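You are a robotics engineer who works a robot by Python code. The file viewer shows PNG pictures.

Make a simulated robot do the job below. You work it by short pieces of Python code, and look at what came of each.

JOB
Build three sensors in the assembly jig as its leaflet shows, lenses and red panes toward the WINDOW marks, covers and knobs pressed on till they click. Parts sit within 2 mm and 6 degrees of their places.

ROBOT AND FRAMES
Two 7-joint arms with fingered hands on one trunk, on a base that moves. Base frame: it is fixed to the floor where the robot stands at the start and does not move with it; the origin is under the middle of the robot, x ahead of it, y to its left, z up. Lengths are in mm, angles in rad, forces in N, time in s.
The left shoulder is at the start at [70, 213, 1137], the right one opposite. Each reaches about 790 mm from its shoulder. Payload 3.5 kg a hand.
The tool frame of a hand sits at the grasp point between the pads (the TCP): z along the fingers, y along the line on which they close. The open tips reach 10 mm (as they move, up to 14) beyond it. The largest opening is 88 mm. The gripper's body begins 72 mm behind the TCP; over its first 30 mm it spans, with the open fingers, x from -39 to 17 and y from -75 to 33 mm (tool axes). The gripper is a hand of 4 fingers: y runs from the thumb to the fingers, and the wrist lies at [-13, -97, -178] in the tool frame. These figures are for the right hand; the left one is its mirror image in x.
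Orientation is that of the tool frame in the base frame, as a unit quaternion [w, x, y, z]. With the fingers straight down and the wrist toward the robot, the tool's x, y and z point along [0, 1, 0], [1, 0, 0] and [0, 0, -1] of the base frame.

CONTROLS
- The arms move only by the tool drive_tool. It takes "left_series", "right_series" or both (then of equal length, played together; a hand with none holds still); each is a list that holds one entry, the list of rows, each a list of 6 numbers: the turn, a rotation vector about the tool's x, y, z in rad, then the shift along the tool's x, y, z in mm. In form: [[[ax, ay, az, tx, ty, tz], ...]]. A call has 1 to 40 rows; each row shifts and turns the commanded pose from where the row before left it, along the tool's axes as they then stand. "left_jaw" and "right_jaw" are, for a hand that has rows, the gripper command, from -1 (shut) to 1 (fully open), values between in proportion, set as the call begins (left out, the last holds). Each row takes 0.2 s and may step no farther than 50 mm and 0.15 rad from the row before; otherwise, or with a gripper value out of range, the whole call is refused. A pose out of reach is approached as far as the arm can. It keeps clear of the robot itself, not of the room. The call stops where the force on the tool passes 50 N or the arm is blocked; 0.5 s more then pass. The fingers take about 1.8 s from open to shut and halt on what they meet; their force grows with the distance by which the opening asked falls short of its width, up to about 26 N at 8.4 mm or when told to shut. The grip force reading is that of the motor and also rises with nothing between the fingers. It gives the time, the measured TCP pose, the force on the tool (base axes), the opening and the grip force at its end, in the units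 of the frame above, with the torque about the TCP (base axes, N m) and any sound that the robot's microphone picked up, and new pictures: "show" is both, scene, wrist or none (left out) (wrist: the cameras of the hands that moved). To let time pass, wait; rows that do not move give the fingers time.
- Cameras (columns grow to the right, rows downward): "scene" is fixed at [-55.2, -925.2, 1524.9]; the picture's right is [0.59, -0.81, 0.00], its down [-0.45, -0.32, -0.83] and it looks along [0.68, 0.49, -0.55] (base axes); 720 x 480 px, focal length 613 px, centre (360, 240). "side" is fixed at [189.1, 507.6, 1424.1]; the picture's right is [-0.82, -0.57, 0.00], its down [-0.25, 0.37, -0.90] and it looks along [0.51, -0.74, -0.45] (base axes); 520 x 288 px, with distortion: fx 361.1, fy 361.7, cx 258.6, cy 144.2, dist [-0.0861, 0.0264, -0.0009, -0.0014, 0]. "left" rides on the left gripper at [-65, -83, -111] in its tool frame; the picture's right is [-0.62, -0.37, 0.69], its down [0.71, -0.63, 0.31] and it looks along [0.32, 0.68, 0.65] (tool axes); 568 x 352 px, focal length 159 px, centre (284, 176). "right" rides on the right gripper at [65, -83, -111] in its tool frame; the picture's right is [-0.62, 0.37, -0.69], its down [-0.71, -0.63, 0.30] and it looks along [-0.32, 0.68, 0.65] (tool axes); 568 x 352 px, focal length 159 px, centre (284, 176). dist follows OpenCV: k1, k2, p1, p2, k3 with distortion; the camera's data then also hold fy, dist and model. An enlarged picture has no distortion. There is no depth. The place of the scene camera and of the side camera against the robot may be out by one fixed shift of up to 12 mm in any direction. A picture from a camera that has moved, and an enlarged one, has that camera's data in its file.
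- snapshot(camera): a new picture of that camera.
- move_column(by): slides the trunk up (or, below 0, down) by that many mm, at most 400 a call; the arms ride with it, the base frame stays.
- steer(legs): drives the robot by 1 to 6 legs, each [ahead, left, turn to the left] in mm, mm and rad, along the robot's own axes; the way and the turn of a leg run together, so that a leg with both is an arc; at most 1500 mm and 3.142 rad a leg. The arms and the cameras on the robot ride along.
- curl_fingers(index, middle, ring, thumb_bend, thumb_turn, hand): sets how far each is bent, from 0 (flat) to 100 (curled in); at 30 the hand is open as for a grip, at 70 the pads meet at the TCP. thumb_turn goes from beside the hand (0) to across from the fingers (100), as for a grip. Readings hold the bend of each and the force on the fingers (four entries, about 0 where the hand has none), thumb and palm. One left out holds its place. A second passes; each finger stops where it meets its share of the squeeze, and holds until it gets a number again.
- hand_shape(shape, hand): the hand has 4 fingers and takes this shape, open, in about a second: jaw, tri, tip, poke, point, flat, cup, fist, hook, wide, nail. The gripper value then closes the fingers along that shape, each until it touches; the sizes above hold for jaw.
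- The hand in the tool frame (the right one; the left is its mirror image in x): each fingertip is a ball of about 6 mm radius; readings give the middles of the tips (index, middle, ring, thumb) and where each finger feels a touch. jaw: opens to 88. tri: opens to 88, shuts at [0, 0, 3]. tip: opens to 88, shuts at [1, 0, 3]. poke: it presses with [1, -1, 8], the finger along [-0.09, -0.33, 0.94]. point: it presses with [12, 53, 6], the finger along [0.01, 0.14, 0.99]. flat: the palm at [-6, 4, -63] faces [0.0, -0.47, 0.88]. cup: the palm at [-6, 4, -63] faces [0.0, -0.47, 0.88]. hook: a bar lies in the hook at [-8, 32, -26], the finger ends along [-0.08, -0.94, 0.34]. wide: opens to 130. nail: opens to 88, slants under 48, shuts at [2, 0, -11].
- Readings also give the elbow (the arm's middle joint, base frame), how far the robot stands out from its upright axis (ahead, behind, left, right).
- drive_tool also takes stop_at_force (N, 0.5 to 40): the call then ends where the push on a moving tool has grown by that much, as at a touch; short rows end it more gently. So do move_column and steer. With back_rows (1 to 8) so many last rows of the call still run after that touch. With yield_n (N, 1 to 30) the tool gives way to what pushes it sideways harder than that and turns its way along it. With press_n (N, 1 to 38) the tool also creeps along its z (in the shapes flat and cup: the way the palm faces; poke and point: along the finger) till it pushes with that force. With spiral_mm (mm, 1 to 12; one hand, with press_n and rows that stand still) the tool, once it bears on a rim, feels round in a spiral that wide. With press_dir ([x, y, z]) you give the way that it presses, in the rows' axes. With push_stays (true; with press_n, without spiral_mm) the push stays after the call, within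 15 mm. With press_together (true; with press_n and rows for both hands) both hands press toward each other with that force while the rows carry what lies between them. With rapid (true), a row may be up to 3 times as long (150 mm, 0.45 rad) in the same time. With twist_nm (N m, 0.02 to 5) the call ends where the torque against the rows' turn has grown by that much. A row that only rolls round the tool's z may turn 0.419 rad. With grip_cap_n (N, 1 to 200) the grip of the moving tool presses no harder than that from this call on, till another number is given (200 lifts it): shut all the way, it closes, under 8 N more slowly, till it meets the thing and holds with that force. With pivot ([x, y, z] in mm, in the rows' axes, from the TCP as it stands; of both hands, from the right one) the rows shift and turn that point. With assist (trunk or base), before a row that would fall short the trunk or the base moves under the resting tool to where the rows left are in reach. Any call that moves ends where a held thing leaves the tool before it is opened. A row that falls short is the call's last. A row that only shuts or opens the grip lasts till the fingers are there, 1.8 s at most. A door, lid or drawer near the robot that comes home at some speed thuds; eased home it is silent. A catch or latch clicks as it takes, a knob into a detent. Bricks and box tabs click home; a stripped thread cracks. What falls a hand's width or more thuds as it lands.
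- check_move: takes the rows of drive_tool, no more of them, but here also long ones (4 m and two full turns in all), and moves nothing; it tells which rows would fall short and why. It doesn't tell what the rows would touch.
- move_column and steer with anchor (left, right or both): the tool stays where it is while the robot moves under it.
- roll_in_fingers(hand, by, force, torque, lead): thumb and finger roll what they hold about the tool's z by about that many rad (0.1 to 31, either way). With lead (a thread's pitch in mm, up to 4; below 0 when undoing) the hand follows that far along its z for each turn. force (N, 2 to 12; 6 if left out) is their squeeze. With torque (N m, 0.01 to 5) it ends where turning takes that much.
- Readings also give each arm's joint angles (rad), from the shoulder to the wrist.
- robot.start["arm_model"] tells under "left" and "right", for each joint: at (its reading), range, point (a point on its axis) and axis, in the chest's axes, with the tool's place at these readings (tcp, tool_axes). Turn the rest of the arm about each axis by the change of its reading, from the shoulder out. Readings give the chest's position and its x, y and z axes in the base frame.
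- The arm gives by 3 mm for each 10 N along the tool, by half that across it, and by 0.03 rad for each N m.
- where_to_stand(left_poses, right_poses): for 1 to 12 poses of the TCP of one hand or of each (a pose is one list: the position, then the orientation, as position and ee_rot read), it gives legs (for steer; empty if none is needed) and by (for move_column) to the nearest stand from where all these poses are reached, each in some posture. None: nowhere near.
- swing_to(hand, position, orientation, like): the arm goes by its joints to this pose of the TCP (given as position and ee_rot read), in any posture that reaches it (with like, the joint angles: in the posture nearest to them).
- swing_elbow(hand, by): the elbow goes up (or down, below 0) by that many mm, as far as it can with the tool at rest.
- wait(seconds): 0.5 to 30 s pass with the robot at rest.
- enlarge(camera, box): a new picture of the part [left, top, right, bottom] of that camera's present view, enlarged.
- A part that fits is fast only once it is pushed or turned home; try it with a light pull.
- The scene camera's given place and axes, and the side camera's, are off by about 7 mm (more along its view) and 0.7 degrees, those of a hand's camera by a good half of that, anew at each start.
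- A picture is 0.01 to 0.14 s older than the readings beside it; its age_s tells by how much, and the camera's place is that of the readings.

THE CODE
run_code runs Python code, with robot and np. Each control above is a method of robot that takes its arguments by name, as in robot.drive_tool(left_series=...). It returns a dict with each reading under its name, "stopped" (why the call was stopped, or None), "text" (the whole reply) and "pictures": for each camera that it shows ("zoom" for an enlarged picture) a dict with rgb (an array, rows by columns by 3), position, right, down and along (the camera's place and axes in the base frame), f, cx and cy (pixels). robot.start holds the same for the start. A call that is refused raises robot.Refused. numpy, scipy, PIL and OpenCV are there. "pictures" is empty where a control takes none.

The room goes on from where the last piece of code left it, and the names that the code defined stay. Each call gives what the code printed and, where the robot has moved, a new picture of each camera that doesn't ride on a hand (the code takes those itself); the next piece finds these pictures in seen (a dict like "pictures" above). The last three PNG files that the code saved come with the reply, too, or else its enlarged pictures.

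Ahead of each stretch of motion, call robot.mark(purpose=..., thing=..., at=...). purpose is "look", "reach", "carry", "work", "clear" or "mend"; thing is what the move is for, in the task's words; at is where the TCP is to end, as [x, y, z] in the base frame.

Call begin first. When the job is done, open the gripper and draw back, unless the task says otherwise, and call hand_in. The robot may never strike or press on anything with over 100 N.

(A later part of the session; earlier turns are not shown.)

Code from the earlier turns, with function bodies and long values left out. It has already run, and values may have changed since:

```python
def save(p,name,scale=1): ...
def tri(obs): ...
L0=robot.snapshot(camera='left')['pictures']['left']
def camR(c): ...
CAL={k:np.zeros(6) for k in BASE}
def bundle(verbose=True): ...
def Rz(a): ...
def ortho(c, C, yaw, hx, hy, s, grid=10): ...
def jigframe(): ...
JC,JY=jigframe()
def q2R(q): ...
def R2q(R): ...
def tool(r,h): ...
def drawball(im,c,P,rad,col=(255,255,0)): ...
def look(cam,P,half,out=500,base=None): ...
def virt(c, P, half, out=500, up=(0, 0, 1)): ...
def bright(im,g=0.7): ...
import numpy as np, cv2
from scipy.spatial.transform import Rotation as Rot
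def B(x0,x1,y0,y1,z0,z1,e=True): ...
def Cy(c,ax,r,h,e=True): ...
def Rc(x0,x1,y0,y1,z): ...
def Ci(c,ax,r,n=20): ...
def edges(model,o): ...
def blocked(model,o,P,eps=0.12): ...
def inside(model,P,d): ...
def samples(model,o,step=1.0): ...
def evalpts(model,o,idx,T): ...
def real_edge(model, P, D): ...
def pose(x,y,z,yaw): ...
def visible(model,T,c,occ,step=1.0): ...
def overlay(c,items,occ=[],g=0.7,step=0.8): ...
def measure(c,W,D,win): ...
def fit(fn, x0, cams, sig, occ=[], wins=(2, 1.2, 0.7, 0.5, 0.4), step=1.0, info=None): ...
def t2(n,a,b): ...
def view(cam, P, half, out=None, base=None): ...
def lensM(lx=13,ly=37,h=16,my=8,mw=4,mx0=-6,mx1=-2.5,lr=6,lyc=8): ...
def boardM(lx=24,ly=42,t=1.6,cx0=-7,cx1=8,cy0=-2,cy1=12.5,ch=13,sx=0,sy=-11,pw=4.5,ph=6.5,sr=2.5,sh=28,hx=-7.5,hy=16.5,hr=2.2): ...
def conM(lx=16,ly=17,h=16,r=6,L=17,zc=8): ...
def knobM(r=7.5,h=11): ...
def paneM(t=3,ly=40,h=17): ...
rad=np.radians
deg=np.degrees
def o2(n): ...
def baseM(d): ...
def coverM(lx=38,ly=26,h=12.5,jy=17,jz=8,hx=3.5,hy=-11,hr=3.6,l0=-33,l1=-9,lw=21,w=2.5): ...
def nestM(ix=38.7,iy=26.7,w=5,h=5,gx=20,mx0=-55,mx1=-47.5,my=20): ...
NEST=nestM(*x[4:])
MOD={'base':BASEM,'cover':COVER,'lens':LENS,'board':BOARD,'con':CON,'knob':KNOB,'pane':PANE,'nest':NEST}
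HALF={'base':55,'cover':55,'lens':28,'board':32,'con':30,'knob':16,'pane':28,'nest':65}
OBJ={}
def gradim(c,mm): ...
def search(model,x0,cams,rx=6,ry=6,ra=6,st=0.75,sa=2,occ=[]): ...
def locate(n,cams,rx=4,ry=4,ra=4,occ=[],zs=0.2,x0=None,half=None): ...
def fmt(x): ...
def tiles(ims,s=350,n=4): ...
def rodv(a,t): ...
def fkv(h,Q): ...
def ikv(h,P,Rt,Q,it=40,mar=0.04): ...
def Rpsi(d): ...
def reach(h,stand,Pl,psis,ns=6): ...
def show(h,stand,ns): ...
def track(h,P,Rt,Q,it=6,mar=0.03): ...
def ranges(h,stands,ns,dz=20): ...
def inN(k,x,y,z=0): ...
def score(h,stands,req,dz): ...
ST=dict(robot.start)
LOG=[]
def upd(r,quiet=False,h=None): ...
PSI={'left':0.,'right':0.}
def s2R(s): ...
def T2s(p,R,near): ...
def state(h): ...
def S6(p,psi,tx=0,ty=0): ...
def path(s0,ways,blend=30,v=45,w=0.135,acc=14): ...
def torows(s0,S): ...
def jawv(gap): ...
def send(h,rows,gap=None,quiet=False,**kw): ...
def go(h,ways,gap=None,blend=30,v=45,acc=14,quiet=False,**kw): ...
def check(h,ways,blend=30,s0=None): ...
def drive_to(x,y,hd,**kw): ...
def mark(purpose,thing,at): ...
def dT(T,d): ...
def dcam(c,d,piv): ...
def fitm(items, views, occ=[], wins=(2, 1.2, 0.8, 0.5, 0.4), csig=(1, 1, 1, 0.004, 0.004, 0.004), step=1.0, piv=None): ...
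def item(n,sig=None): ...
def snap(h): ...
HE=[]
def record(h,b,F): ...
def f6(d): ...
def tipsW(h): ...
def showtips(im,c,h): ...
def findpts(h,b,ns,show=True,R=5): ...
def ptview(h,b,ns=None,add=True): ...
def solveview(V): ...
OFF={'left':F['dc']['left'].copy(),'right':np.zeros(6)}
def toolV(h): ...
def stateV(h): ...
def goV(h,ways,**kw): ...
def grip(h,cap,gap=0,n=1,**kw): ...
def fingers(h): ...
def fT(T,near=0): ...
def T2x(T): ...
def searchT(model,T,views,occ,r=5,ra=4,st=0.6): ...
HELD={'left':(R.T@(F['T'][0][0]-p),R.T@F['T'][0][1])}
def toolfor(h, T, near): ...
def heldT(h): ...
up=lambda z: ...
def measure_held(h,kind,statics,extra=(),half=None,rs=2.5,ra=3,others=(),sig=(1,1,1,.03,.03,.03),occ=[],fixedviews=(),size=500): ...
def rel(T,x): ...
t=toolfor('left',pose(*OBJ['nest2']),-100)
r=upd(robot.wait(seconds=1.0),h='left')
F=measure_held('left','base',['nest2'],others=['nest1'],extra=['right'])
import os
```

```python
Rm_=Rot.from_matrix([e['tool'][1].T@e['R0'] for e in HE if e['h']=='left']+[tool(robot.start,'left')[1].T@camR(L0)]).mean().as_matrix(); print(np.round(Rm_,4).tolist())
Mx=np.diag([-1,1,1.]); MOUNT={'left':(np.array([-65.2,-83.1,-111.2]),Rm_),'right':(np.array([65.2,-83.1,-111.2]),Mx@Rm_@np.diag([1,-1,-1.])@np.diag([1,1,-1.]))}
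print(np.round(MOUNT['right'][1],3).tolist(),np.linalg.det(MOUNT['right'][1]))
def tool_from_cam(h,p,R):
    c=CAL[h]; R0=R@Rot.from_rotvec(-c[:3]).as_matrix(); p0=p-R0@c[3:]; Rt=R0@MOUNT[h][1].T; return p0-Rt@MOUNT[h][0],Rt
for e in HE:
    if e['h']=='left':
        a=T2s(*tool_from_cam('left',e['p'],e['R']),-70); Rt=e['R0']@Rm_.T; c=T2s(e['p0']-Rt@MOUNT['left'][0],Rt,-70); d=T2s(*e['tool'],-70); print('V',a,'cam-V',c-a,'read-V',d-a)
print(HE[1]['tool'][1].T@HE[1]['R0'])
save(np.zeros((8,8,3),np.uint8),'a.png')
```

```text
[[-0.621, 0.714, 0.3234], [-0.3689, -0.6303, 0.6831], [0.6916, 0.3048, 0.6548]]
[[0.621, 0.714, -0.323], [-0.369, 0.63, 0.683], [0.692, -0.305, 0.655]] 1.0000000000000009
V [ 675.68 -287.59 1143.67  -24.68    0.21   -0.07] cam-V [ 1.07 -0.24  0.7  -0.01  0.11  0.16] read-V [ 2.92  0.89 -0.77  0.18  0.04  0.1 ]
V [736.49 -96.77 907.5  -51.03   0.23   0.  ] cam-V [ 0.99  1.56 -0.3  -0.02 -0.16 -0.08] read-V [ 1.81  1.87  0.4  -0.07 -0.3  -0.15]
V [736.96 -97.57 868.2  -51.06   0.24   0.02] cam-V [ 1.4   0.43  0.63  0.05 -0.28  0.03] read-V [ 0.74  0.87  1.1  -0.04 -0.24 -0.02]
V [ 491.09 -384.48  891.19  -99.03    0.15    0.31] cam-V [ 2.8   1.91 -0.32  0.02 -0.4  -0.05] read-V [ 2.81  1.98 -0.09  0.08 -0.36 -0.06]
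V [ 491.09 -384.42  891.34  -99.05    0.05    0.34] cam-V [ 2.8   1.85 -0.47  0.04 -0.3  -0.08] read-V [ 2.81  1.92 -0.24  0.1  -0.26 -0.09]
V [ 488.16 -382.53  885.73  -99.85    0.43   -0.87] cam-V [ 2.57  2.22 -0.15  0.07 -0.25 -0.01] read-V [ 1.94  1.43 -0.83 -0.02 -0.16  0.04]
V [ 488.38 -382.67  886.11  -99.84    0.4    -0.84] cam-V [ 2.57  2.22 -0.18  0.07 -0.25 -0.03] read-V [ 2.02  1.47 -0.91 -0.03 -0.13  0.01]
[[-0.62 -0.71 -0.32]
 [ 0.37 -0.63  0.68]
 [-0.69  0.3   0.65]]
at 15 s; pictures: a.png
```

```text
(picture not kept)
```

```python
MOUNT['right']=(np.array([65.2,-83.1,-111.2]),Mx@Rm_@Mx)
TB={}   # tool pose from the hand camera's reported pose (less noisy), valid until the next move
def camtool(h,b=None):
    b=b or snap(h); Rt=camR(b)@MOUNT[h][1].T; return np.array(b['position'],float)-Rt@MOUNT[h][0],Rt
_tool0=tool
def tool(r,h):
    if r is ST and h in TB and TB[h][0]==len(LOG): return TB[h][1]
    if r is ST: TB[h]=(len(LOG),camtool(h)); return TB[h][1]
    return _tool0(r,h)
def snap(h):
    b=robot.snapshot(camera=h)['pictures'][h]; TB[h]=(len(LOG),camtool(h,b)); return b
def measure_held(h,kind,statics,extra=(),half=None,rs=2.5,ra=3,others=(),sig=(1,1,1,.03,.03,.03),occ=[],size=500,rc=3.5,pic=True):
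    b=snap(h); T=heldT(h); M=MOD[kind]; fg=[fingers(h)]+list(occ)
    vs=[view(h,T[0],half or HALF[kind]+12,base=b)]+[view(h,OBJ[n][:3],HALF[n[:-1]],base=b) for n in others]
    ex=[view(c,T[0],half or HALF[kind]+12) for c in extra]
    st_=[item(n) for n in list(statics)+[o for o in others if o not in statics]]
    d0=OFF[h].copy(); pv=tool(ST,h)[0]; v0=[dcam(v,d0,pv) for v in vs]; n0=statics[0]
    x=search(MOD[n0[:-1]],OBJ[n0],v0,rc,rc,0,st=.5,occ=fg+[(M,T)]); sh=OBJ[n0][:3]-x[:3]; d0[:3]+=sh; v0=[dcam(v,d0,pv) for v in vs]
    fg[0]=(fg[0][0],(fg[0][1][0]+sh,fg[0][1][1]))
    T=(T[0]+sh,T[1]); T=searchT(M,T,[v0[0]],fg,rs,0 if kind=='knob' else ra,.5)
    F=fitm([[M,T,sig]]+st_,v0+ex,occ=fg,wins=(1.5,1,.6,.4),csig=(1.5,1.5,1.5,.004,.004,.004),piv=pv+d0[:3])
    d=F['dc'][h]; OFF[h]=np.r_[d0[:3]+d[:3],(Rot.from_rotvec(d[3:])*Rot.from_rotvec(d0[3:])).as_rotvec()]
    record(h,b,dict(dc={h:OFF[h]},piv={h:pv}))
    p,R=toolV(h); Tn=F['T'][0]; old=HELD[h]; HELD[h]=(R.T@(Tn[0]-p),R.T@Tn[1])
    print('cam off',f6(OFF[h]),[i for i in F['inf'] if i[2]>40]); print('toolV',stateV(h),'in hand',HELD[h][0],'change',HELD[h][0]-old[0],deg(Rot.from_matrix(HELD[h][1]@old[1].T).as_rotvec()),'sd',F['sd'][:3])
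    sh_=[F['views'][0]]+F['views'][len(vs):]
    save(tiles([overlay(v,[(M,Tn)]+[item(n)[:2] for n in statics],fg,step=1.0) for v in sh_],size if len(sh_)>1 else 600,3) if pic else np.zeros((8,8,3),np.uint8),'a.png')
    return F
def upd(r,quiet=False,h=None):
    ST.update({k:v for k,v in r.items() if k!='pictures'}); LOG.append({k:v for k,v in r.items() if k!='pictures'})
    if r.get('stopped'): print('STOPPED:',r['stopped'])
    for k,v in r.items():
        if k not in robot.start and k!='pictures' and not any(s in k for s in('touch','mean force','joints allow')): print(k,':',v)
    if not quiet:
        for hh in ([h] if h else ['left','right']): print(hh,'t',r['time_s'],'s',np.round(state(hh),2),'F',r.get(hh+'_mean force',r[hh+'_wrist_force']),'gap',r[hh+'_finger_gap'],'ff',r[hh+'_finger forces'])
    return r
snap('left'); p,R=toolV('left'); Tn=F['T'][0]; HELD['left']=(R.T@(Tn[0]-p),R.T@Tn[1])
def place_state(h,x,dz=0,level=False):
    # tool state that brings the held part to x (xyz,yaw); keeps the present tilt unless level
    T=heldT(h); R=Rz(x[3]) if level else Rz((x[3]-T2x(T)[3]))@T[1]
    return toolfor(h,(x[:3]+[0,0,dz],R),PSI[h])
t=place_state('left',OBJ['nest2'],5.2); print('delta',t-stateV('left'))
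r=goV('left',[t],acc=3); print(stateV('left')-t)
F=measure_held('left','base',['nest2'],others=['nest1'],extra=['right'],pic=False); print('rel',fT(rel(F['T'][0],OBJ['nest2'])))
```

```text
delta [ 0.59 -0.74 -0.94  0.62  0.01  0.  ]
left t 15.7 s [ 491.85 -382.63  885.11  -99.24    0.19   -0.9 ] F [0.3, -0.2, -1.1] gap 47.1 ff [5.1, 4.6, 0.1, 0.0, 9.7, 0.0]
[ 0.3  -1.43  0.12 -0.1   0.02 -0.03]
cam off [-2.91 -1.53  0.14] mm [ 0.26  0.08 -0.1 ] deg [('le', 0, 803, 0.1), ('le', 1, 365, 0.06), ('le', 2, 358, 0.15), ('ri', 0, 784, 0.12), ('ri', 1, 345, 0.05), ('ri', 2, 76, 0.04)]
toolV [ 488.93 -384.15  885.25  -99.35    0.45   -0.83] in hand [ 2.69 -3.1  10.51] change [-0.02  0.07  0.09] [-0.07 -0.03 -0.02] sd [0.04 0.05 0.08]
rel [ 0.09 -0.8   5.19] yaw -0.11 tilt [-0.4   0.22]
at 16 s; pictures: scene, side, a.png
```

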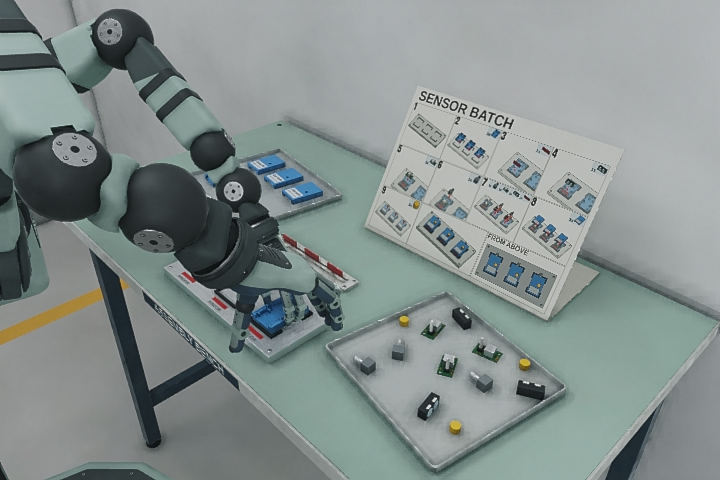

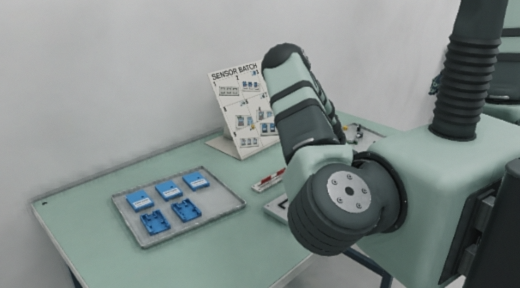

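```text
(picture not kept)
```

```python
def lower(h,dxy,dz,step=1.0,f=3,dpsi=0,lead=0.3,**kw):
    s0=state(h); n=max(1,int(np.ceil(dz/step))); a=s0+np.r_[dxy[0],dxy[1],-lead,dpsi,0,0]
    S=[a]+[a+up(-(dz-lead)*(i+1)/n) for i in range(n)]
    r=send(h,torows(s0,S),stop_at_force=f,**kw); return upd(r,h=h)
r=lower('left',(Rz(JY)@[0,.35,0])[:2],5.6)
F=measure_held('left','base',['nest2'],others=['nest1'],extra=['right']); print('rel',fT(rel(F['T'][0],OBJ['nest2'])))
```

```text
STOPPED: stopped in row 7 (left hand): the force on the tool changed by as much as was asked; the commanded pose now lies on the row's line, as far along as the tool got
stopped in row 7 (left hand) : the force on the tool changed by as much as was asked; the commanded pose now lies on the row's line, as far along as the tool got
left t 17.8 s [ 492.22 -381.88  882.03  -99.19    0.3    -0.89] F [-0.6, 0.8, 0.3] gap 47.1 ff [5.1, 4.8, 0.0, 0.0, 9.9, 0.0]
cam off [-2.65 -1.79  0.24] mm [ 0.26  0.08 -0.14] deg [('le', 0, 773, 0.11), ('le', 1, 352, 0.08), ('le', 2, 318, 0.13), ('ri', 0, 709, 0.13), ('ri', 1, 352, 0.05), ('ri', 2, 67, 0.03)]
toolV [ 489.56 -383.67  882.27  -99.33    0.55   -0.81] in hand [ 2.95 -3.23 10.09] change [ 0.26 -0.13 -0.43] [ 0.22  3.02 -0.13] sd [0.04 0.05 0.09]
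rel [ 0.86 -0.06  2.65] yaw -0.00 tilt [-3.39 -0.18]
at 18 s; pictures: scene, side, a.png
```

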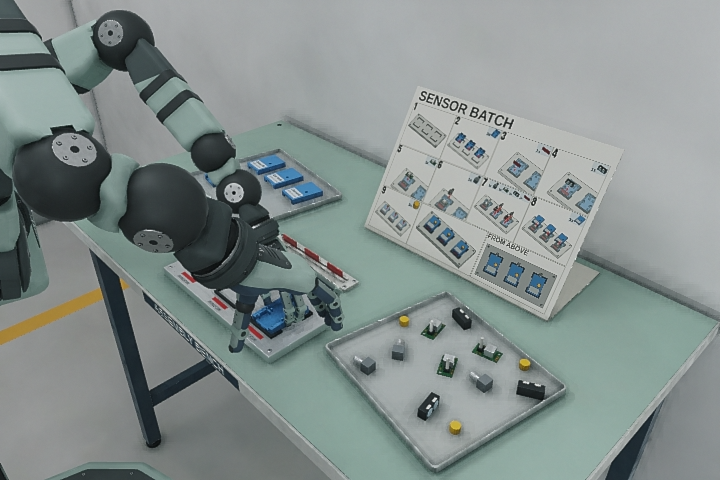

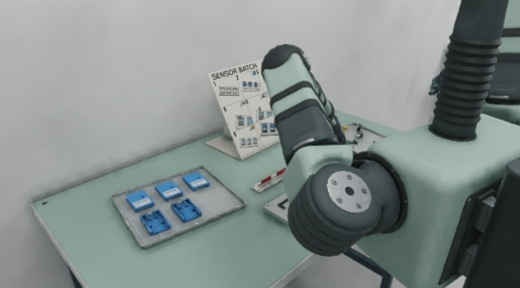

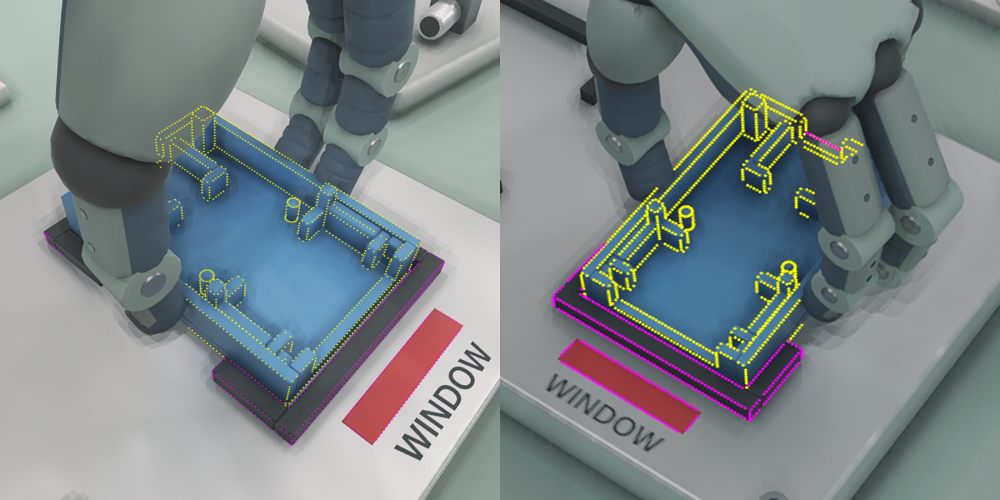

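```python
mark('carry','sensor base',t-up(5.2))
s0=state('left'); d=np.r_[(Rz(JY)@[-0.9,0,0]),0,0,0]
r=upd(send('left',torows(s0,[s0+d*.6,s0+d,s0+d+up(-1),s0+d+up(-2),s0+d+up(-2.8)]),stop_at_force=4),h='left')
F=measure_held('left','base',['nest2'],others=['nest1'],extra=['right'],sig=(1,1,1,.06,.06,.03)); print('rel',fT(rel(F['T'][0],OBJ['nest2'])))
```

```text
left t 18.9 s [ 491.62 -381.24  879.58  -99.17    0.25   -0.98] F [-0.5, -0.3, 2.2] gap 47.1 ff [5.2, 4.7, 0.0, 0.0, 9.7, 0.1]
cam off [-2.69 -2.14  0.7 ] mm [ 0.23  0.27 -0.17] deg [('le', 0, 724, 0.1), ('le', 1, 353, 0.1), ('le', 2, 313, 0.14), ('ri', 0, 705, 0.14), ('ri', 1, 345, 0.06), ('ri', 2, 56, 0.03)]
toolV [ 488.92 -383.38  880.28  -99.34    0.48   -0.71] in hand [ 2.7  -3.17 10.29] change [-0.26  0.06  0.2 ] [ 0.06 -3.48  0.22] sd [0.04 0.05 0.09]
rel [-0.08  0.02  0.44] yaw -0.19 tilt [ 0.18 -0.06]
at 19 s; pictures: scene, side, a.png
```

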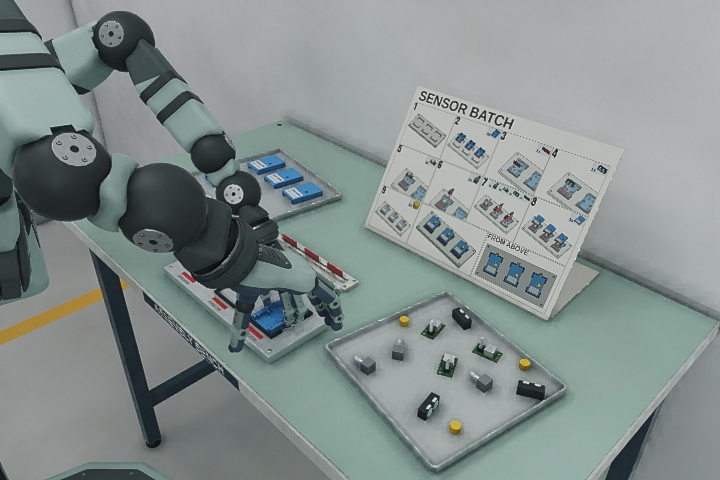

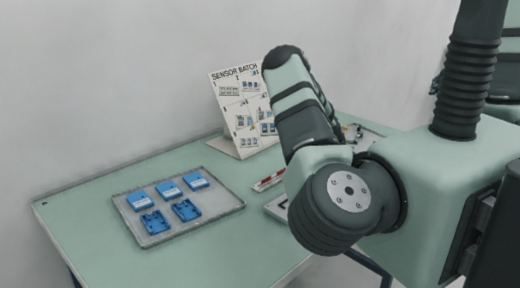

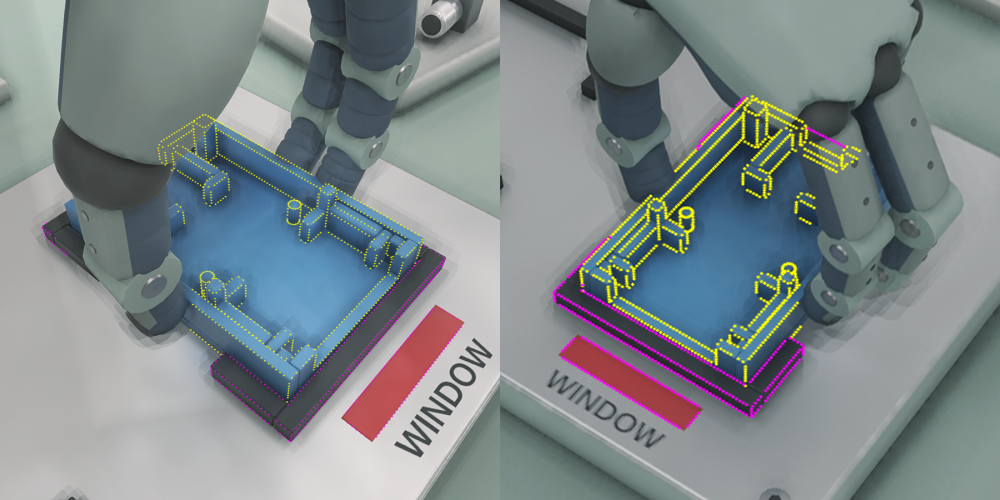

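```python
OBJ['base2']=T2x(F['T'][0])
def release(h,gap,n=1):
    r=robot.drive_tool(**{h+'_series':[[[0]*6]*n],h+'_jaw':jawv(gap)}); return upd(r,h=h)
def measure_cam(h,ns,statics=(),half=None,rc=4,pic=True,free=None,extra=(),occ=[]):
    b=snap(h); fg=[fingers(h)]+list(occ); pv=tool(ST,h)[0]; d0=OFF[h].copy()
    vs=[view(h,OBJ[n][:3]+[0,0,6],(half if i==0 and half else HALF[n[:-1]]+5),base=b) for i,n in enumerate(ns)]; n0=ns[0]
    ex=[view(c,OBJ[n0][:3]+[0,0,6],half or HALF[n0[:-1]]+5) for c in extra]
    x=search(MOD[n0[:-1]],OBJ[n0],[dcam(vs[0],d0,pv)],rc,rc,0,st=.5,occ=fg); d0[:3]+=OBJ[n0][:3]-x[:3]
    al=list(ns)+list(statics)
    F=fitm([item(n,(1,1,.1,.001,.001,.02) if free and n in free else None) for n in al],[dcam(v,d0,pv) for v in vs]+ex,occ=fg,wins=(1.5,1,.6,.4),csig=(1.5,1.5,1.5,.003,.003,.003),piv=pv+d0[:3])
    d=F['dc'][h]; OFF[h]=np.r_[d0[:3]+d[:3],(Rot.from_rotvec(d[3:])*Rot.from_rotvec(d0[3:])).as_rotvec()]; record(h,b,dict(dc={h:OFF[h]},piv={h:pv}))
    for n,T in zip(al,F['T']):
        if free and n in free: x=T2x(T); x[3]+=2*np.pi*round((OBJ[n][3]-x[3])/2/np.pi); print(n,'moved',x[:3]-OBJ[n][:3],round(deg(x[3]-OBJ[n][3]),2)); OBJ[n]=x
    print('cam off',f6(OFF[h]),[i for i in F['inf'] if i[2]>40]); print('toolV',stateV(h))
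    ims=[]
    for v in [F['views'][0]]+F['views'][len(vs):]:
        im=overlay(v,[item(n0)[:2]],[fingers(h)]); p,R=toolV(h)
        for t in np.array(ST[h+'_fingertips'])@R.T+p: drawball(im,v,t,5.5,(0,255,255))
        ims.append(im)
    save(tiles(ims,450,3) if pic else np.zeros((8,8,3),np.uint8),'a.png'); return F
def gstate(n,dz,dpsi,tx=0,ty=0,lx=0,ly=0,near=None):
    # tool state with the part's point (lx,ly) at tool (tx,ty)
    o=OBJ[n]; psi=deg(o[3])+dpsi
    if near is not None: psi+=360*round((near-psi)/360)
    return S6(o[:3]+Rz(o[3])@[lx,ly,dz]-Rpsi(psi)@[tx,ty,0],psi)
mark('clear','sensor base',stateV('left')+up(40))
release('left',65)
g=gstate('base1',11,-90,0,-2); mark('reach','sensor base',g)
r=goV('left',[stateV('left')+up(55),g+up(70),g+up(22)],blend=[35,35])
F=measure_cam('left',['base1','base0','cover1']); print(stateV('left')-g)
x,i,vs=locate('base2',['scene','right'],2,2,1,zs=1,occ=[(NEST,pose(*OBJ['nest2']))]) if 0 else locate('base2',['scene'],2,2,1,zs=.1); print(fT(rel(pose(*x),OBJ['nest2'])),i)
```

```text
left t 20.4 s [ 492.19 -380.91  879.43  -99.2     0.23   -0.88] F [-0.2, -0.24, 0.62] gap 66.1 ff [0.0, 0.1, 0.0, 0.1, 0.0, 0.0]
left t 24.4 s [ 765.49  -17.13  890.51 -108.92   -0.3     0.02] F [0.8, -0.1, 1.2] gap 66.1 ff [0.1, 0.1, 0.1, 0.0, 0.0, 0.0]
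cam off [-1.76 -1.2   0.7 ] mm [ 0.   -0.03 -0.02] deg [('le', 0, 930, 0.1), ('le', 1, 143, 0.07), ('le', 0, 43, 0.04), ('le', 1, 791, 0.11), ('le', 0, 101, 0.1), ('le', 2, 306, 0.05)]
toolV [ 763.73  -18.33  891.21 -108.95   -0.29   -0.02]
[-3.   -0.59 22.29  0.43 -0.29 -0.02]
[0.15 0.33 0.41] yaw -0.02 tilt [0. 0.] [('scene', 1059, 0.09)]
at 24 s; pictures: scene, side, a.png
```

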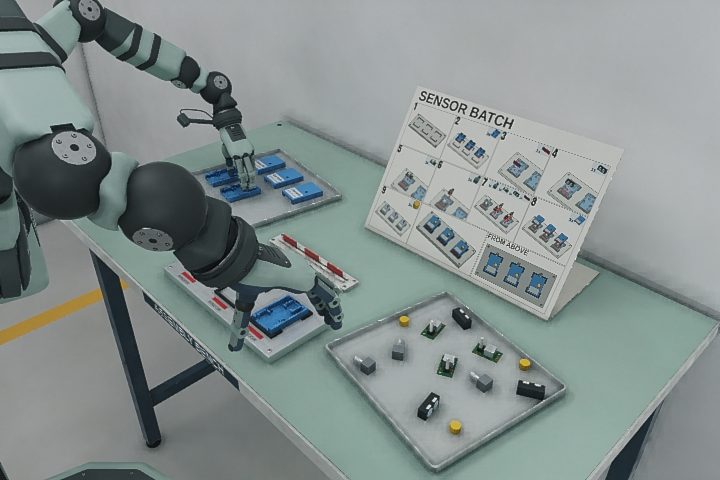

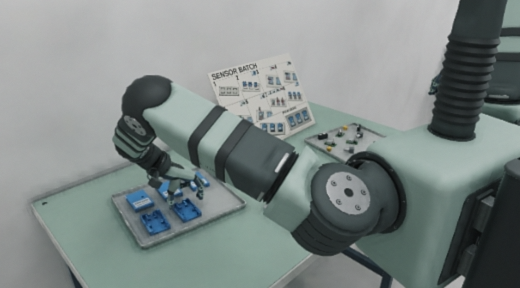

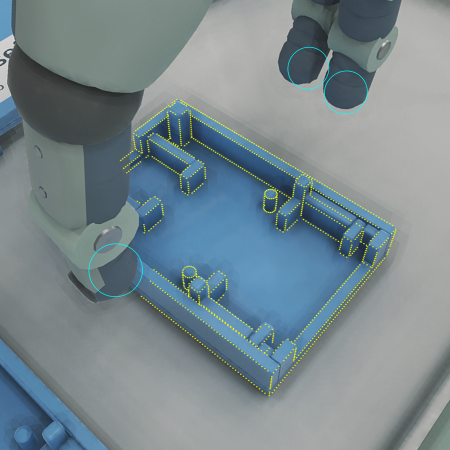

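```python
OBJ['base2']=x
def set_held(h,n,lx=0,ly=0,ycen=None):
    # predict the part's pose in the hand from its stored pose and the fingertips
    p,R=toolV(h); T=pose(*OBJ[n]); t=R.T@(T[0]-p); Rh=R.T@T[1]; tp=np.array(ST[h+'_fingertips']); f=[a for a in tp[:3] if a[2]>-15 and abs(a[1]+tp[3][1])<14]
    t[1]+=(np.mean([a[1] for a in f])+tp[3][1])/2-(t+Rh@[lx,ly,0])[1]; HELD[h]=(t,Rh); print('predicted in hand',t)
r=goV('left',[g+up(10),g],acc=8,blend=5); print(stateV('left')-g)
r=grip('left',10); set_held('left','base1')
t=toolfor('left',pose(*OBJ['nest1']),-100); mark('carry','sensor base',t)
r=goV('left',[stateV('left')+up(60),t+up(45)+[-2,0,0,0,0,0],t+up(9)+[-2,0,0,0,0,0]],blend=[35,30]); print(stateV('left')-t-up(9))
F=measure_held('left','base',['nest1'],others=['nest0','base2'],extra=['right']); print('rel',fT(rel(F['T'][0],OBJ['nest1'])))
```

```text
left t 25.3 s [ 769.37  -18.06  868.17 -109.52    0.08   -0.35] F [-0.6, 0.8, 0.5] gap 66.1 ff [0.0, 0.0, 0.0, 0.0, 0.0, 0.0]
[ 0.88 -1.52 -0.05 -0.17  0.08 -0.39]
left t 26.6 s [ 769.23  -18.15  868.39 -109.52    0.08   -0.39] F [0.24, 0.08, 0.04] gap 47.7 ff [2.3, 2.3, 0.0, 0.0, 4.8, 0.0]
tips [[-7.1, 28.1, 4.4], [8.0, 28.0, 3.0], [20.4, -6.0, -48.2], [0.4, -33.2, 2.6]]
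predicted in hand [-1.32 -2.58 11.17]
left t 30.5 s [ 513.43 -283.68  888.67 -100.76    0.38   -0.1 ] F [0.5, 0.2, 0.6] gap 47.2 ff [5.2, 4.5, 0.0, 0.0, 9.6, 0.0]
[-0.02  0.35 -0.4   0.06  0.24  0.27]
cam off [-3.53 -0.33 -0.48] mm [ 0.17  0.06 -0.23] deg [('le', 0, 840, 0.09), ('le', 1, 355, 0.06), ('le', 3, 408, 0.08), ('le', 2, 351, 0.14), ('le', 0, 216, 0.08), ('le', 3, 607, 0.09), ('ri', 0, 308, 0.09), ('ri', 1, 232, 0.09), ('ri', 3, 248, 0.09)]
toolV [ 509.9  -284.    888.18 -100.99    0.55   -0.05] in hand [-0.71 -3.16 10.29] change [ 0.61 -0.59 -0.88] [-0.1   0.98  0.12] sd [0.03 0.05 0.07]
rel [-1.45  1.51  8.34] yaw -0.26 tilt [-0.55 -0.23]
at 30 s; pictures: scene, side, a.png
```

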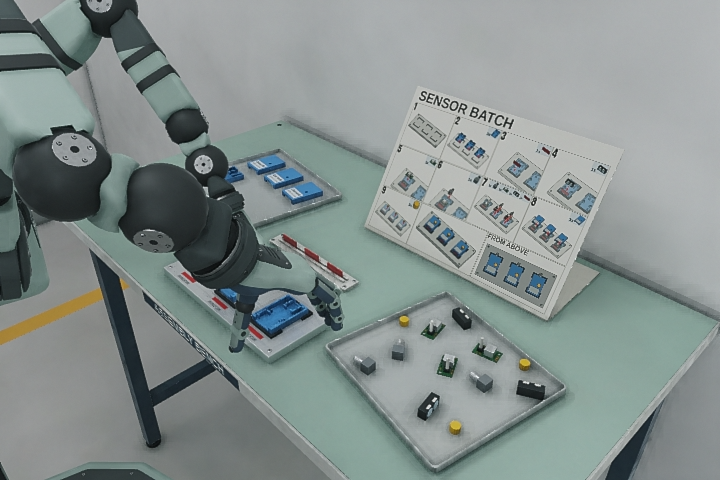

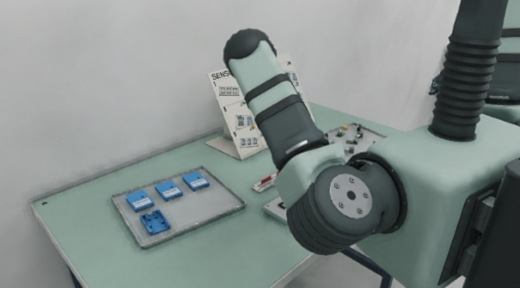

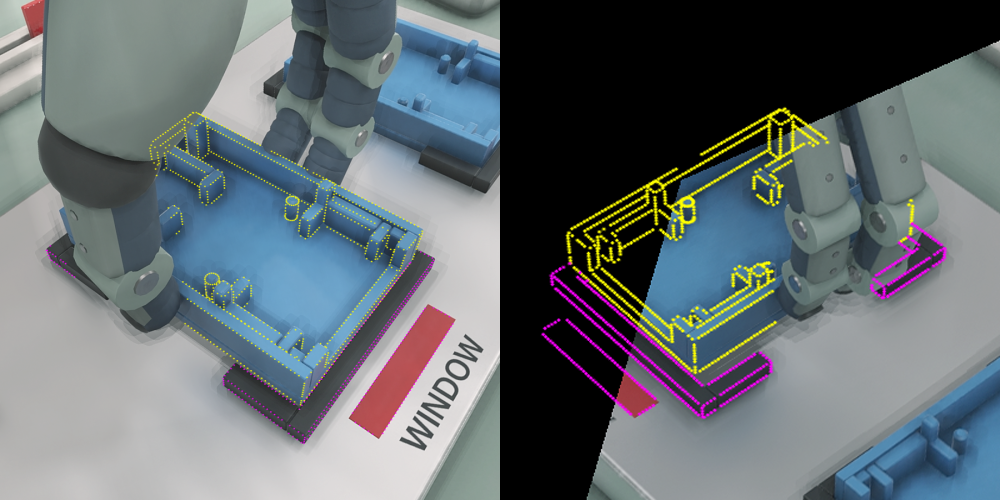

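```python
CORR=[]
def nudge(h,x,dz,gain=1.0,level=False,**kw):
    s=stateV(h); t=place_state(h,x,dz,level); d=t-s; d[:2]*=gain; CORR.append(dict(h=h,s=s,d=d)); print('cmd',d)
    return goV(h,[s+d],acc=3,quiet=True,**kw)
def after(h): c=CORR[-1]; c['a']=stateV(h)-c['s']; print('got',c['a'],'excess',c['a']-c['d'])
nudge('left',OBJ['nest1'],5.6,0.75)
F=measure_held('left','base',['nest1'],others=['nest0','base2'],pic=False); after('left'); print('rel',fT(rel(F['T'][0],OBJ['nest1'])))
```

```text
cmd [ 0.87 -1.32 -2.74  0.26  0.    0.  ]
cam off [-2.63 -1.69  1.35] mm [ 0.08  0.04 -0.12] deg [('le', 0, 838, 0.08), ('le', 1, 362, 0.04), ('le', 3, 390, 0.08), ('le', 2, 343, 0.13), ('le', 0, 184, 0.09), ('le', 3, 611, 0.09)]
toolV [ 511.36 -284.81  885.51 -100.98    0.53   -0.07] in hand [-0.64 -2.97 10.52] change [0.07 0.19 0.23] [-0.23 -0.01  0.04] sd [0.04 0.11 0.13]
got [ 1.46 -0.81 -2.68  0.01 -0.02 -0.03] excess [ 0.59  0.5   0.06 -0.25 -0.02 -0.03]
rel [0.21 0.79 5.43] yaw -0.29 tilt [-0.57  0.01]
at 32 s; pictures: scene, side, a.png
```

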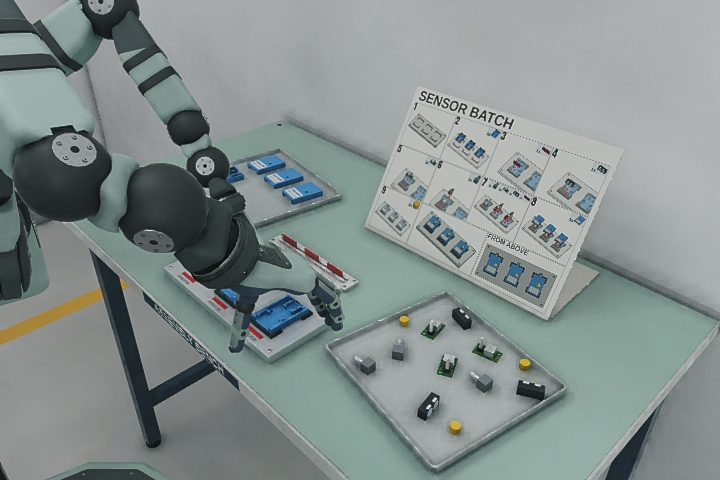

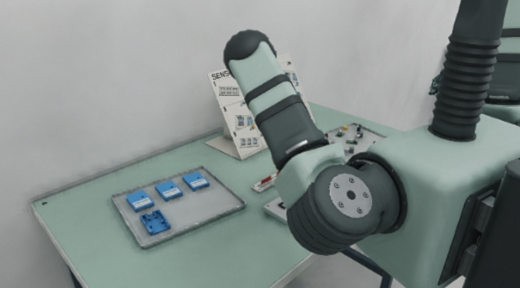

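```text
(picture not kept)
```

```python
s=stateV('left'); r=lower('left',(Rz(JY)@[-.2,-.7,0])[:2],5.6,dpsi=0.3,lead=0.1)
F=measure_held('left','base',['nest1'],others=['nest0','base2'],sig=(1,1,1,.06,.06,.03)); print('got',stateV('left')-s); print('rel',fT(rel(F['T'][0],OBJ['nest1'])))
```

```text
left t 33.1 s [ 513.56 -283.67  880.81 -100.26    0.16   -0.31] F [-0.1, 0.9, -0.4] gap 47.2 ff [4.9, 4.5, 0.0, 0.1, 9.8, 0.0]
cam off [-2.78 -2.65  0.36] mm [ 0.13  0.05 -0.27] deg [('le', 0, 837, 0.11), ('le', 1, 362, 0.08), ('le', 3, 386, 0.1), ('le', 2, 316, 0.12), ('le', 0, 167, 0.08), ('le', 3, 611, 0.1)]
toolV [ 510.78 -286.32  881.16 -100.53    0.29   -0.26] in hand [-0.79 -3.25 10.31] change [-0.16 -0.28 -0.2 ] [ 0.11 -0.9   0.24] sd [0.04 0.11 0.14]
got [-0.58 -1.51 -4.34  0.45 -0.25 -0.19]
rel [-0.21 -0.56  1.28] yaw -0.07 tilt [0.1  0.11]
at 33 s; pictures: scene, side, a.png
```

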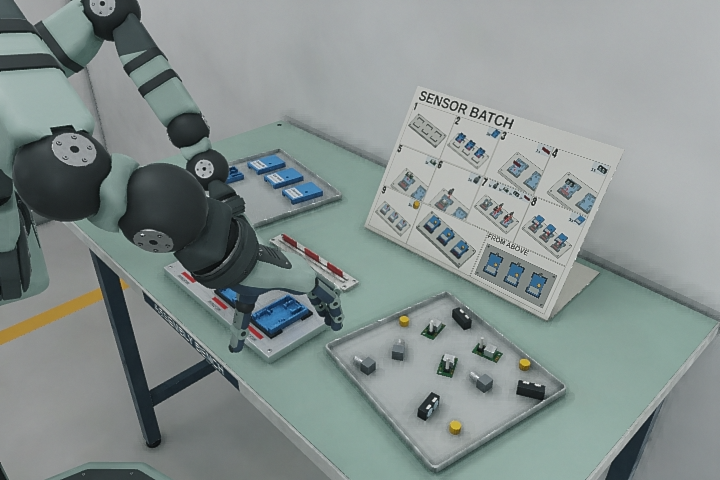

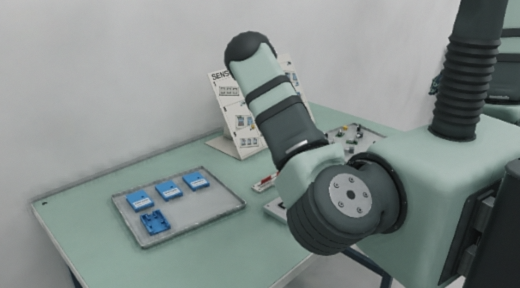

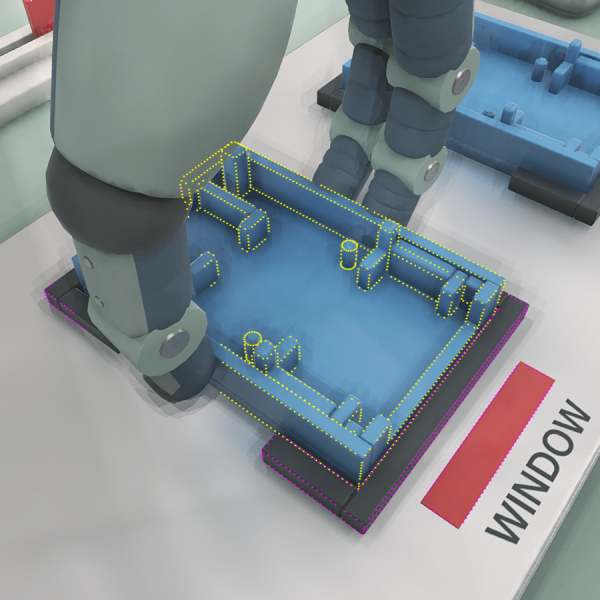

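```python
OBJ['base1']=np.r_[F['T'][0][0][:2],870.0,T2x(F['T'][0])[3]]
r=lower('left',[0,0],0.9,lead=0.4)
mark('clear','sensor base',stateV('left')+up(40)); release('left',65)
g=gstate('base0',11,-90,0,-2); mark('reach','sensor base',g)
OFF['left']=np.r_[-1.8,-1.2,0.3,0,0,0]
r=goV('left',[stateV('left')+up(55),g+up(70)+[2,0,0,0,0,0],g+up(22)+[2,0,0,0,0,0]],blend=[35,35])
F=measure_cam('left',['base0','cover0','cover1']); print(stateV('left')-g)
```

```text
left t 34.0 s [ 513.53 -285.31  880.38 -100.4     0.05   -0.42] F [-0.8, -0.1, 1.1] gap 47.2 ff [5.0, 4.5, 0.1, 0.0, 9.7, 0.0]
left t 35.5 s [ 513.5  -285.32  880.07 -100.41    0.05   -0.41] F [-0.07, -0.01, 0.43] gap 65.7 ff [0.0, 0.1, 0.0, 0.0, 0.0, 0.0]
left t 39.5 s [ 797.15   64.04  888.99 -111.15    0.09    0.3 ] F [1.0, 0.6, 1.1] gap 65.7 ff [0.0, 0.1, 0.0, 0.1, 0.0, 0.0]
cam off [-2.22 -0.43  1.77] mm [ 0.1  -0.07 -0.01] deg [('le', 0, 991, 0.1), ('le', 0, 93, 0.09), ('le', 1, 300, 0.05), ('le', 2, 86, 0.1)]
toolV [ 794.93   63.6   890.77 -111.15    0.18    0.22]
[ 0.03  1.12 21.84  0.23  0.18  0.22]
at 40 s; pictures: scene, side, a.png
```

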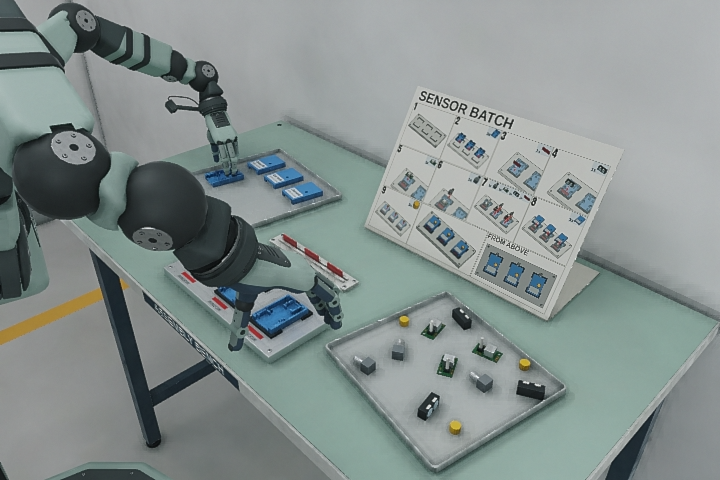

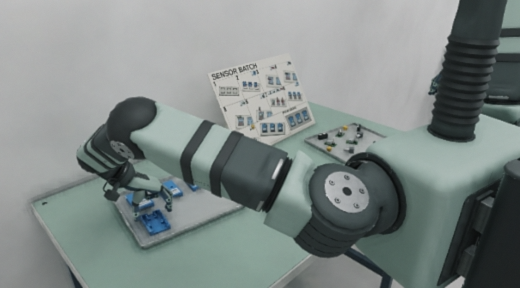

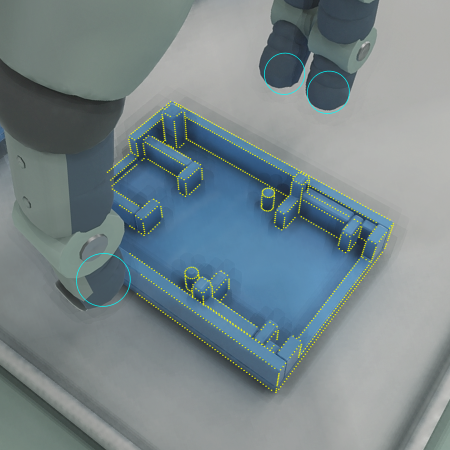

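```python
OFFM={'left':np.r_[-2.4,-1.3,0.4,rad(.15),0,rad(-.1)],'right':np.zeros(6)}
def goV(h,ways,**kw):
    d=state(h)-stateV(h); r=go(h,[np.array(w)+d for w in ways],**kw); OFF[h]=OFFM[h].copy(); return r
r=goV('left',[g+up(10),g],acc=8,blend=5); print(stateV('left')-g)
r=grip('left',10); set_held('left','base0')
t=toolfor('left',pose(*OBJ['nest0']),-100); mark('carry','sensor base',t)
ways=[stateV('left')+up(60),t+up(45)+[-1,0,0,0,0,0],t+up(8.5)+[-1,0,0,0,0,0]]
if 'every row is in reach' in check('left',ways):
    r=goV('left',ways,blend=[35,30]); print(stateV('left')-t-up(8.5))
    F=measure_held('left','base',['nest0'],others=['base1']); print('rel',fT(rel(F['T'][0],OBJ['nest0'])))
```

```text
left t 40.4 s [ 797.31   65.15  868.81 -111.59    0.11    0.38] F [0.4, -0.5, -0.3] gap 65.7 ff [0.0, 0.1, 0.0, 0.0, 0.0, 0.0]
[ 0.01  1.37  0.28 -0.31  0.26  0.38]
left t 41.7 s [ 797.22   65.16  869.03 -111.56    0.11    0.35] F [0.0, -0.05, 0.15] gap 48.5 ff [2.4, 3.0, 0.1, 0.0, 5.5, 0.0]
tips [[-8.1, 29.4, 3.7], [6.4, 29.2, 3.0], [21.1, -6.2, -48.4], [0.3, -31.5, 3.1]]
predicted in hand [ 0.66 -1.1  11.5 ]
13 rows: every row is in reach
left fingertips at the last pose, as now bent (base frame): [[515.0, -213.0, 883.0], [530.0, -216.0, 884.0], [550.0, -185.0, 935.0], [535.0, -155.0, 885.0]]
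left t 44.8 s [ 528.88 -186.92  889.08 -100.9     0.06   -0.09] F [-0.3, 0.0, 0.1] gap 45.5 ff [4.8, 4.7, 0.1, 0.0, 9.5, 0.0]
[-2.27 -3.05 -0.14 -0.04  0.02 -0.48]
cam off [-2.28 -1.02 -0.76] mm [ 0.42  0.3  -0.3 ] deg [('le', 0, 811, 0.09), ('le', 1, 385, 0.12), ('le', 2, 427, 0.11), ('le', 0, 232, 0.08), ('le', 2, 599, 0.09)]
toolV [ 526.6  -187.94  888.32 -101.21    0.48    0.21] in hand [ 0.66 -2.65 10.84] change [ 0.   -1.55 -0.65] [ 0.12  0.17 -0.37] sd [0.04 0.13 0.19]
rel [-1.54 -1.52  7.87] yaw 0.12 tilt [-0.29 -0.44]
at 45 s; pictures: scene, side, a.png
```

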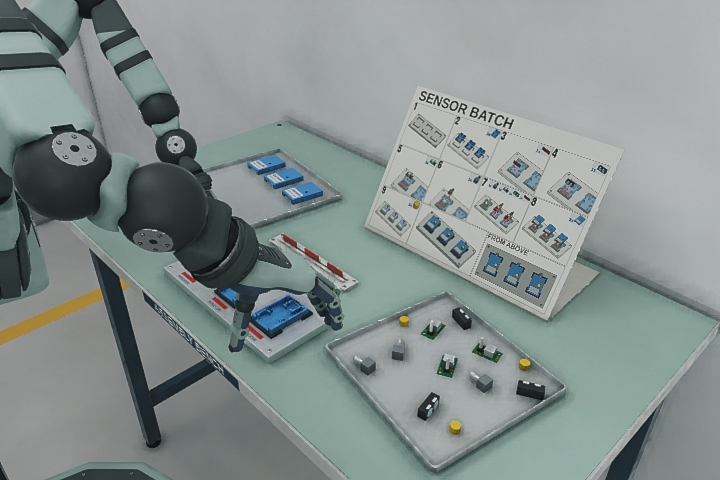

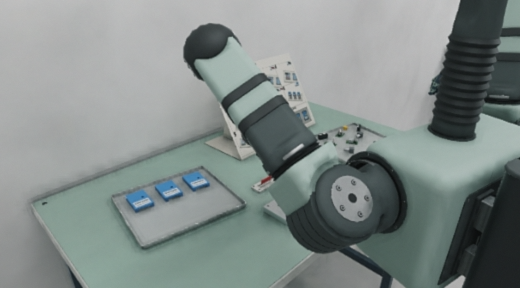

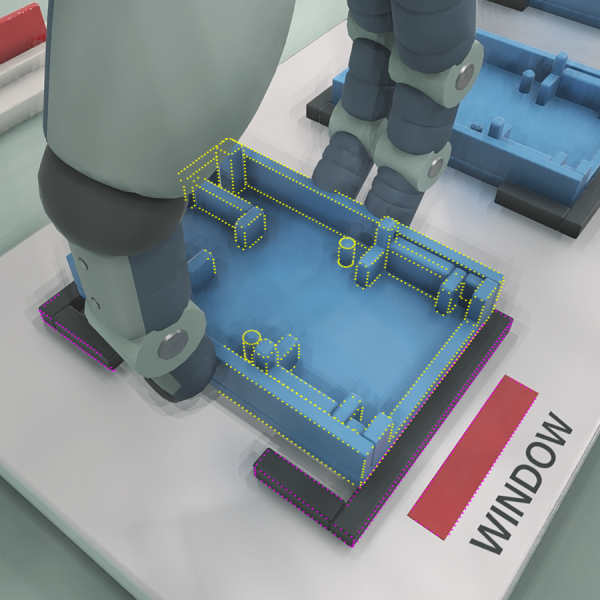

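```python
nudge('left',OBJ['nest0'],5.3,0.8)
F=measure_held('left','base',['nest0'],others=['base1'],pic=False); after('left'); print('rel',fT(rel(F['T'][0],OBJ['nest0'])))
```

```text
cmd [ 1.44  0.97 -2.57 -0.12  0.   -0.  ]
cam off [-2.62 -1.95  1.07] mm [ 0.25  0.06 -0.19] deg [('le', 0, 814, 0.08), ('le', 1, 375, 0.1), ('le', 2, 370, 0.1), ('le', 0, 183, 0.09), ('le', 2, 611, 0.09)]
toolV [ 529.46 -185.78  885.81 -101.11    0.16   -0.05] in hand [ 0.77 -2.45 10.91] change [0.11 0.2  0.06] [-0.02 -0.39  0.25] sd [0.04 0.14 0.19]
got [ 2.86  2.16 -2.5   0.09 -0.32 -0.26] excess [ 1.43  1.19  0.07  0.21 -0.32 -0.26]
rel [1.03 0.88 5.3 ] yaw -0.04 tilt [-0.22 -0.15]
at 46 s; pictures: scene, side, a.png
```

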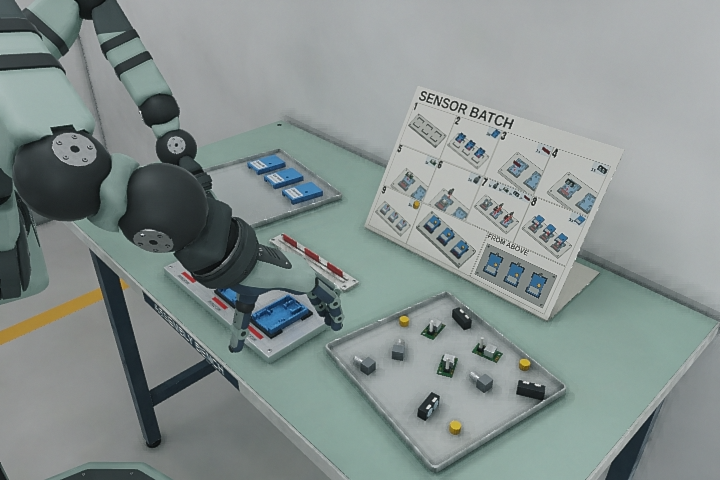

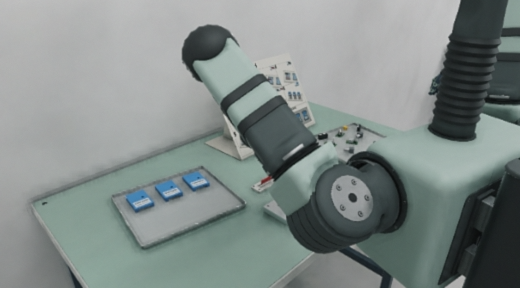

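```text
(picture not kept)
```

```python
def go(h,ways,gap=None,blend=30,v=45,acc=14,quiet=False,tail=0,**kw):
    s0=state(h); S=path(s0,ways,blend,v,acc=acc)
    if tail:
        a=S[-2] if len(S)>1 else s0; e=S[-1]; S=np.vstack([S[:-1],e+(a-e)*0.35,e+(a-e)*0.08]+[e]*(tail-1 if tail>1 else 1))
    r=send(h,torows(s0,S),gap,**kw)
    if not r.get('stopped'): PSI[h]=S[-1][3]
    return upd(r,quiet,h)
nudge('left',OBJ['nest0'],4.9,0.7,tail=2)
F=measure_held('left','base',['nest0'],others=['base1'],pic=False); after('left'); print('rel',fT(rel(F['T'][0],OBJ['nest0'])))
e=rel(F['T'][0],OBJ['nest0'])[0]
if np.abs(e[:2]).max()<0.55:
    s=stateV('left'); r=lower('left',(Rz(JY)@e)[:2]*-0.5,5.2,lead=0.3)
    F=measure_held('left','base',['nest0'],others=['base1'],sig=(1,1,1,.06,.06,.03)); print('got',stateV('left')-s); print('rel',fT(rel(F['T'][0],OBJ['nest0'])))
```

```text
cmd [-0.82 -0.47 -0.4   0.04  0.    0.  ]
cam off [-3.05 -2.43  1.12] mm [ 0.21  0.18 -0.29] deg [('le', 0, 818, 0.09), ('le', 1, 379, 0.09), ('le', 2, 375, 0.1), ('le', 0, 175, 0.08), ('le', 2, 610, 0.09)]
toolV [ 528.58 -186.49  885.05 -101.11    0.21    0.02] in hand [ 0.83 -2.56 10.89] change [ 0.05 -0.11 -0.02] [0.13 0.26 0.07] sd [0.04 0.14 0.2 ]
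got [-0.89 -0.71 -0.77 -0.    0.05  0.07] excess [-0.06 -0.24 -0.37 -0.04  0.05  0.07]
rel [0.33 0.13 4.56] yaw -0.11 tilt [-0.4  -0.32]
STOPPED: stopped in row 7 (left hand): the force on the tool changed by as much as was asked; the commanded pose now lies on the row's line, as far along as the tool got
stopped in row 7 (left hand) : the force on the tool changed by as much as was asked; the commanded pose now lies on the row's line, as far along as the tool got
left t 49.0 s [ 531.43 -184.25  880.51 -100.92    0.     -0.13] F [-0.2, -0.6, -0.5] gap 45.4 ff [5.0, 4.6, 0.0, 0.0, 9.5, 0.0]
cam off [-2.83 -1.84  0.87] mm [ 0.29  0.1  -0.22] deg [('le', 0, 794, 0.09), ('le', 1, 367, 0.1), ('le', 2, 382, 0.1), ('le', 0, 140, 0.08), ('le', 2, 610, 0.09)]
toolV [ 528.61 -186.09  881.38 -101.14    0.29   -0.04] in hand [ 0.9  -2.45 11.  ] change [0.07 0.1  0.12] [-0.26 -0.56  0.09] sd [0.04 0.14 0.19]
got [ 0.03  0.4  -3.67 -0.03  0.08 -0.06]
rel [0.37 0.45 0.77] yaw -0.22 tilt [ 0.11 -0.15]
at 49 s; pictures: scene, side, a.png
```

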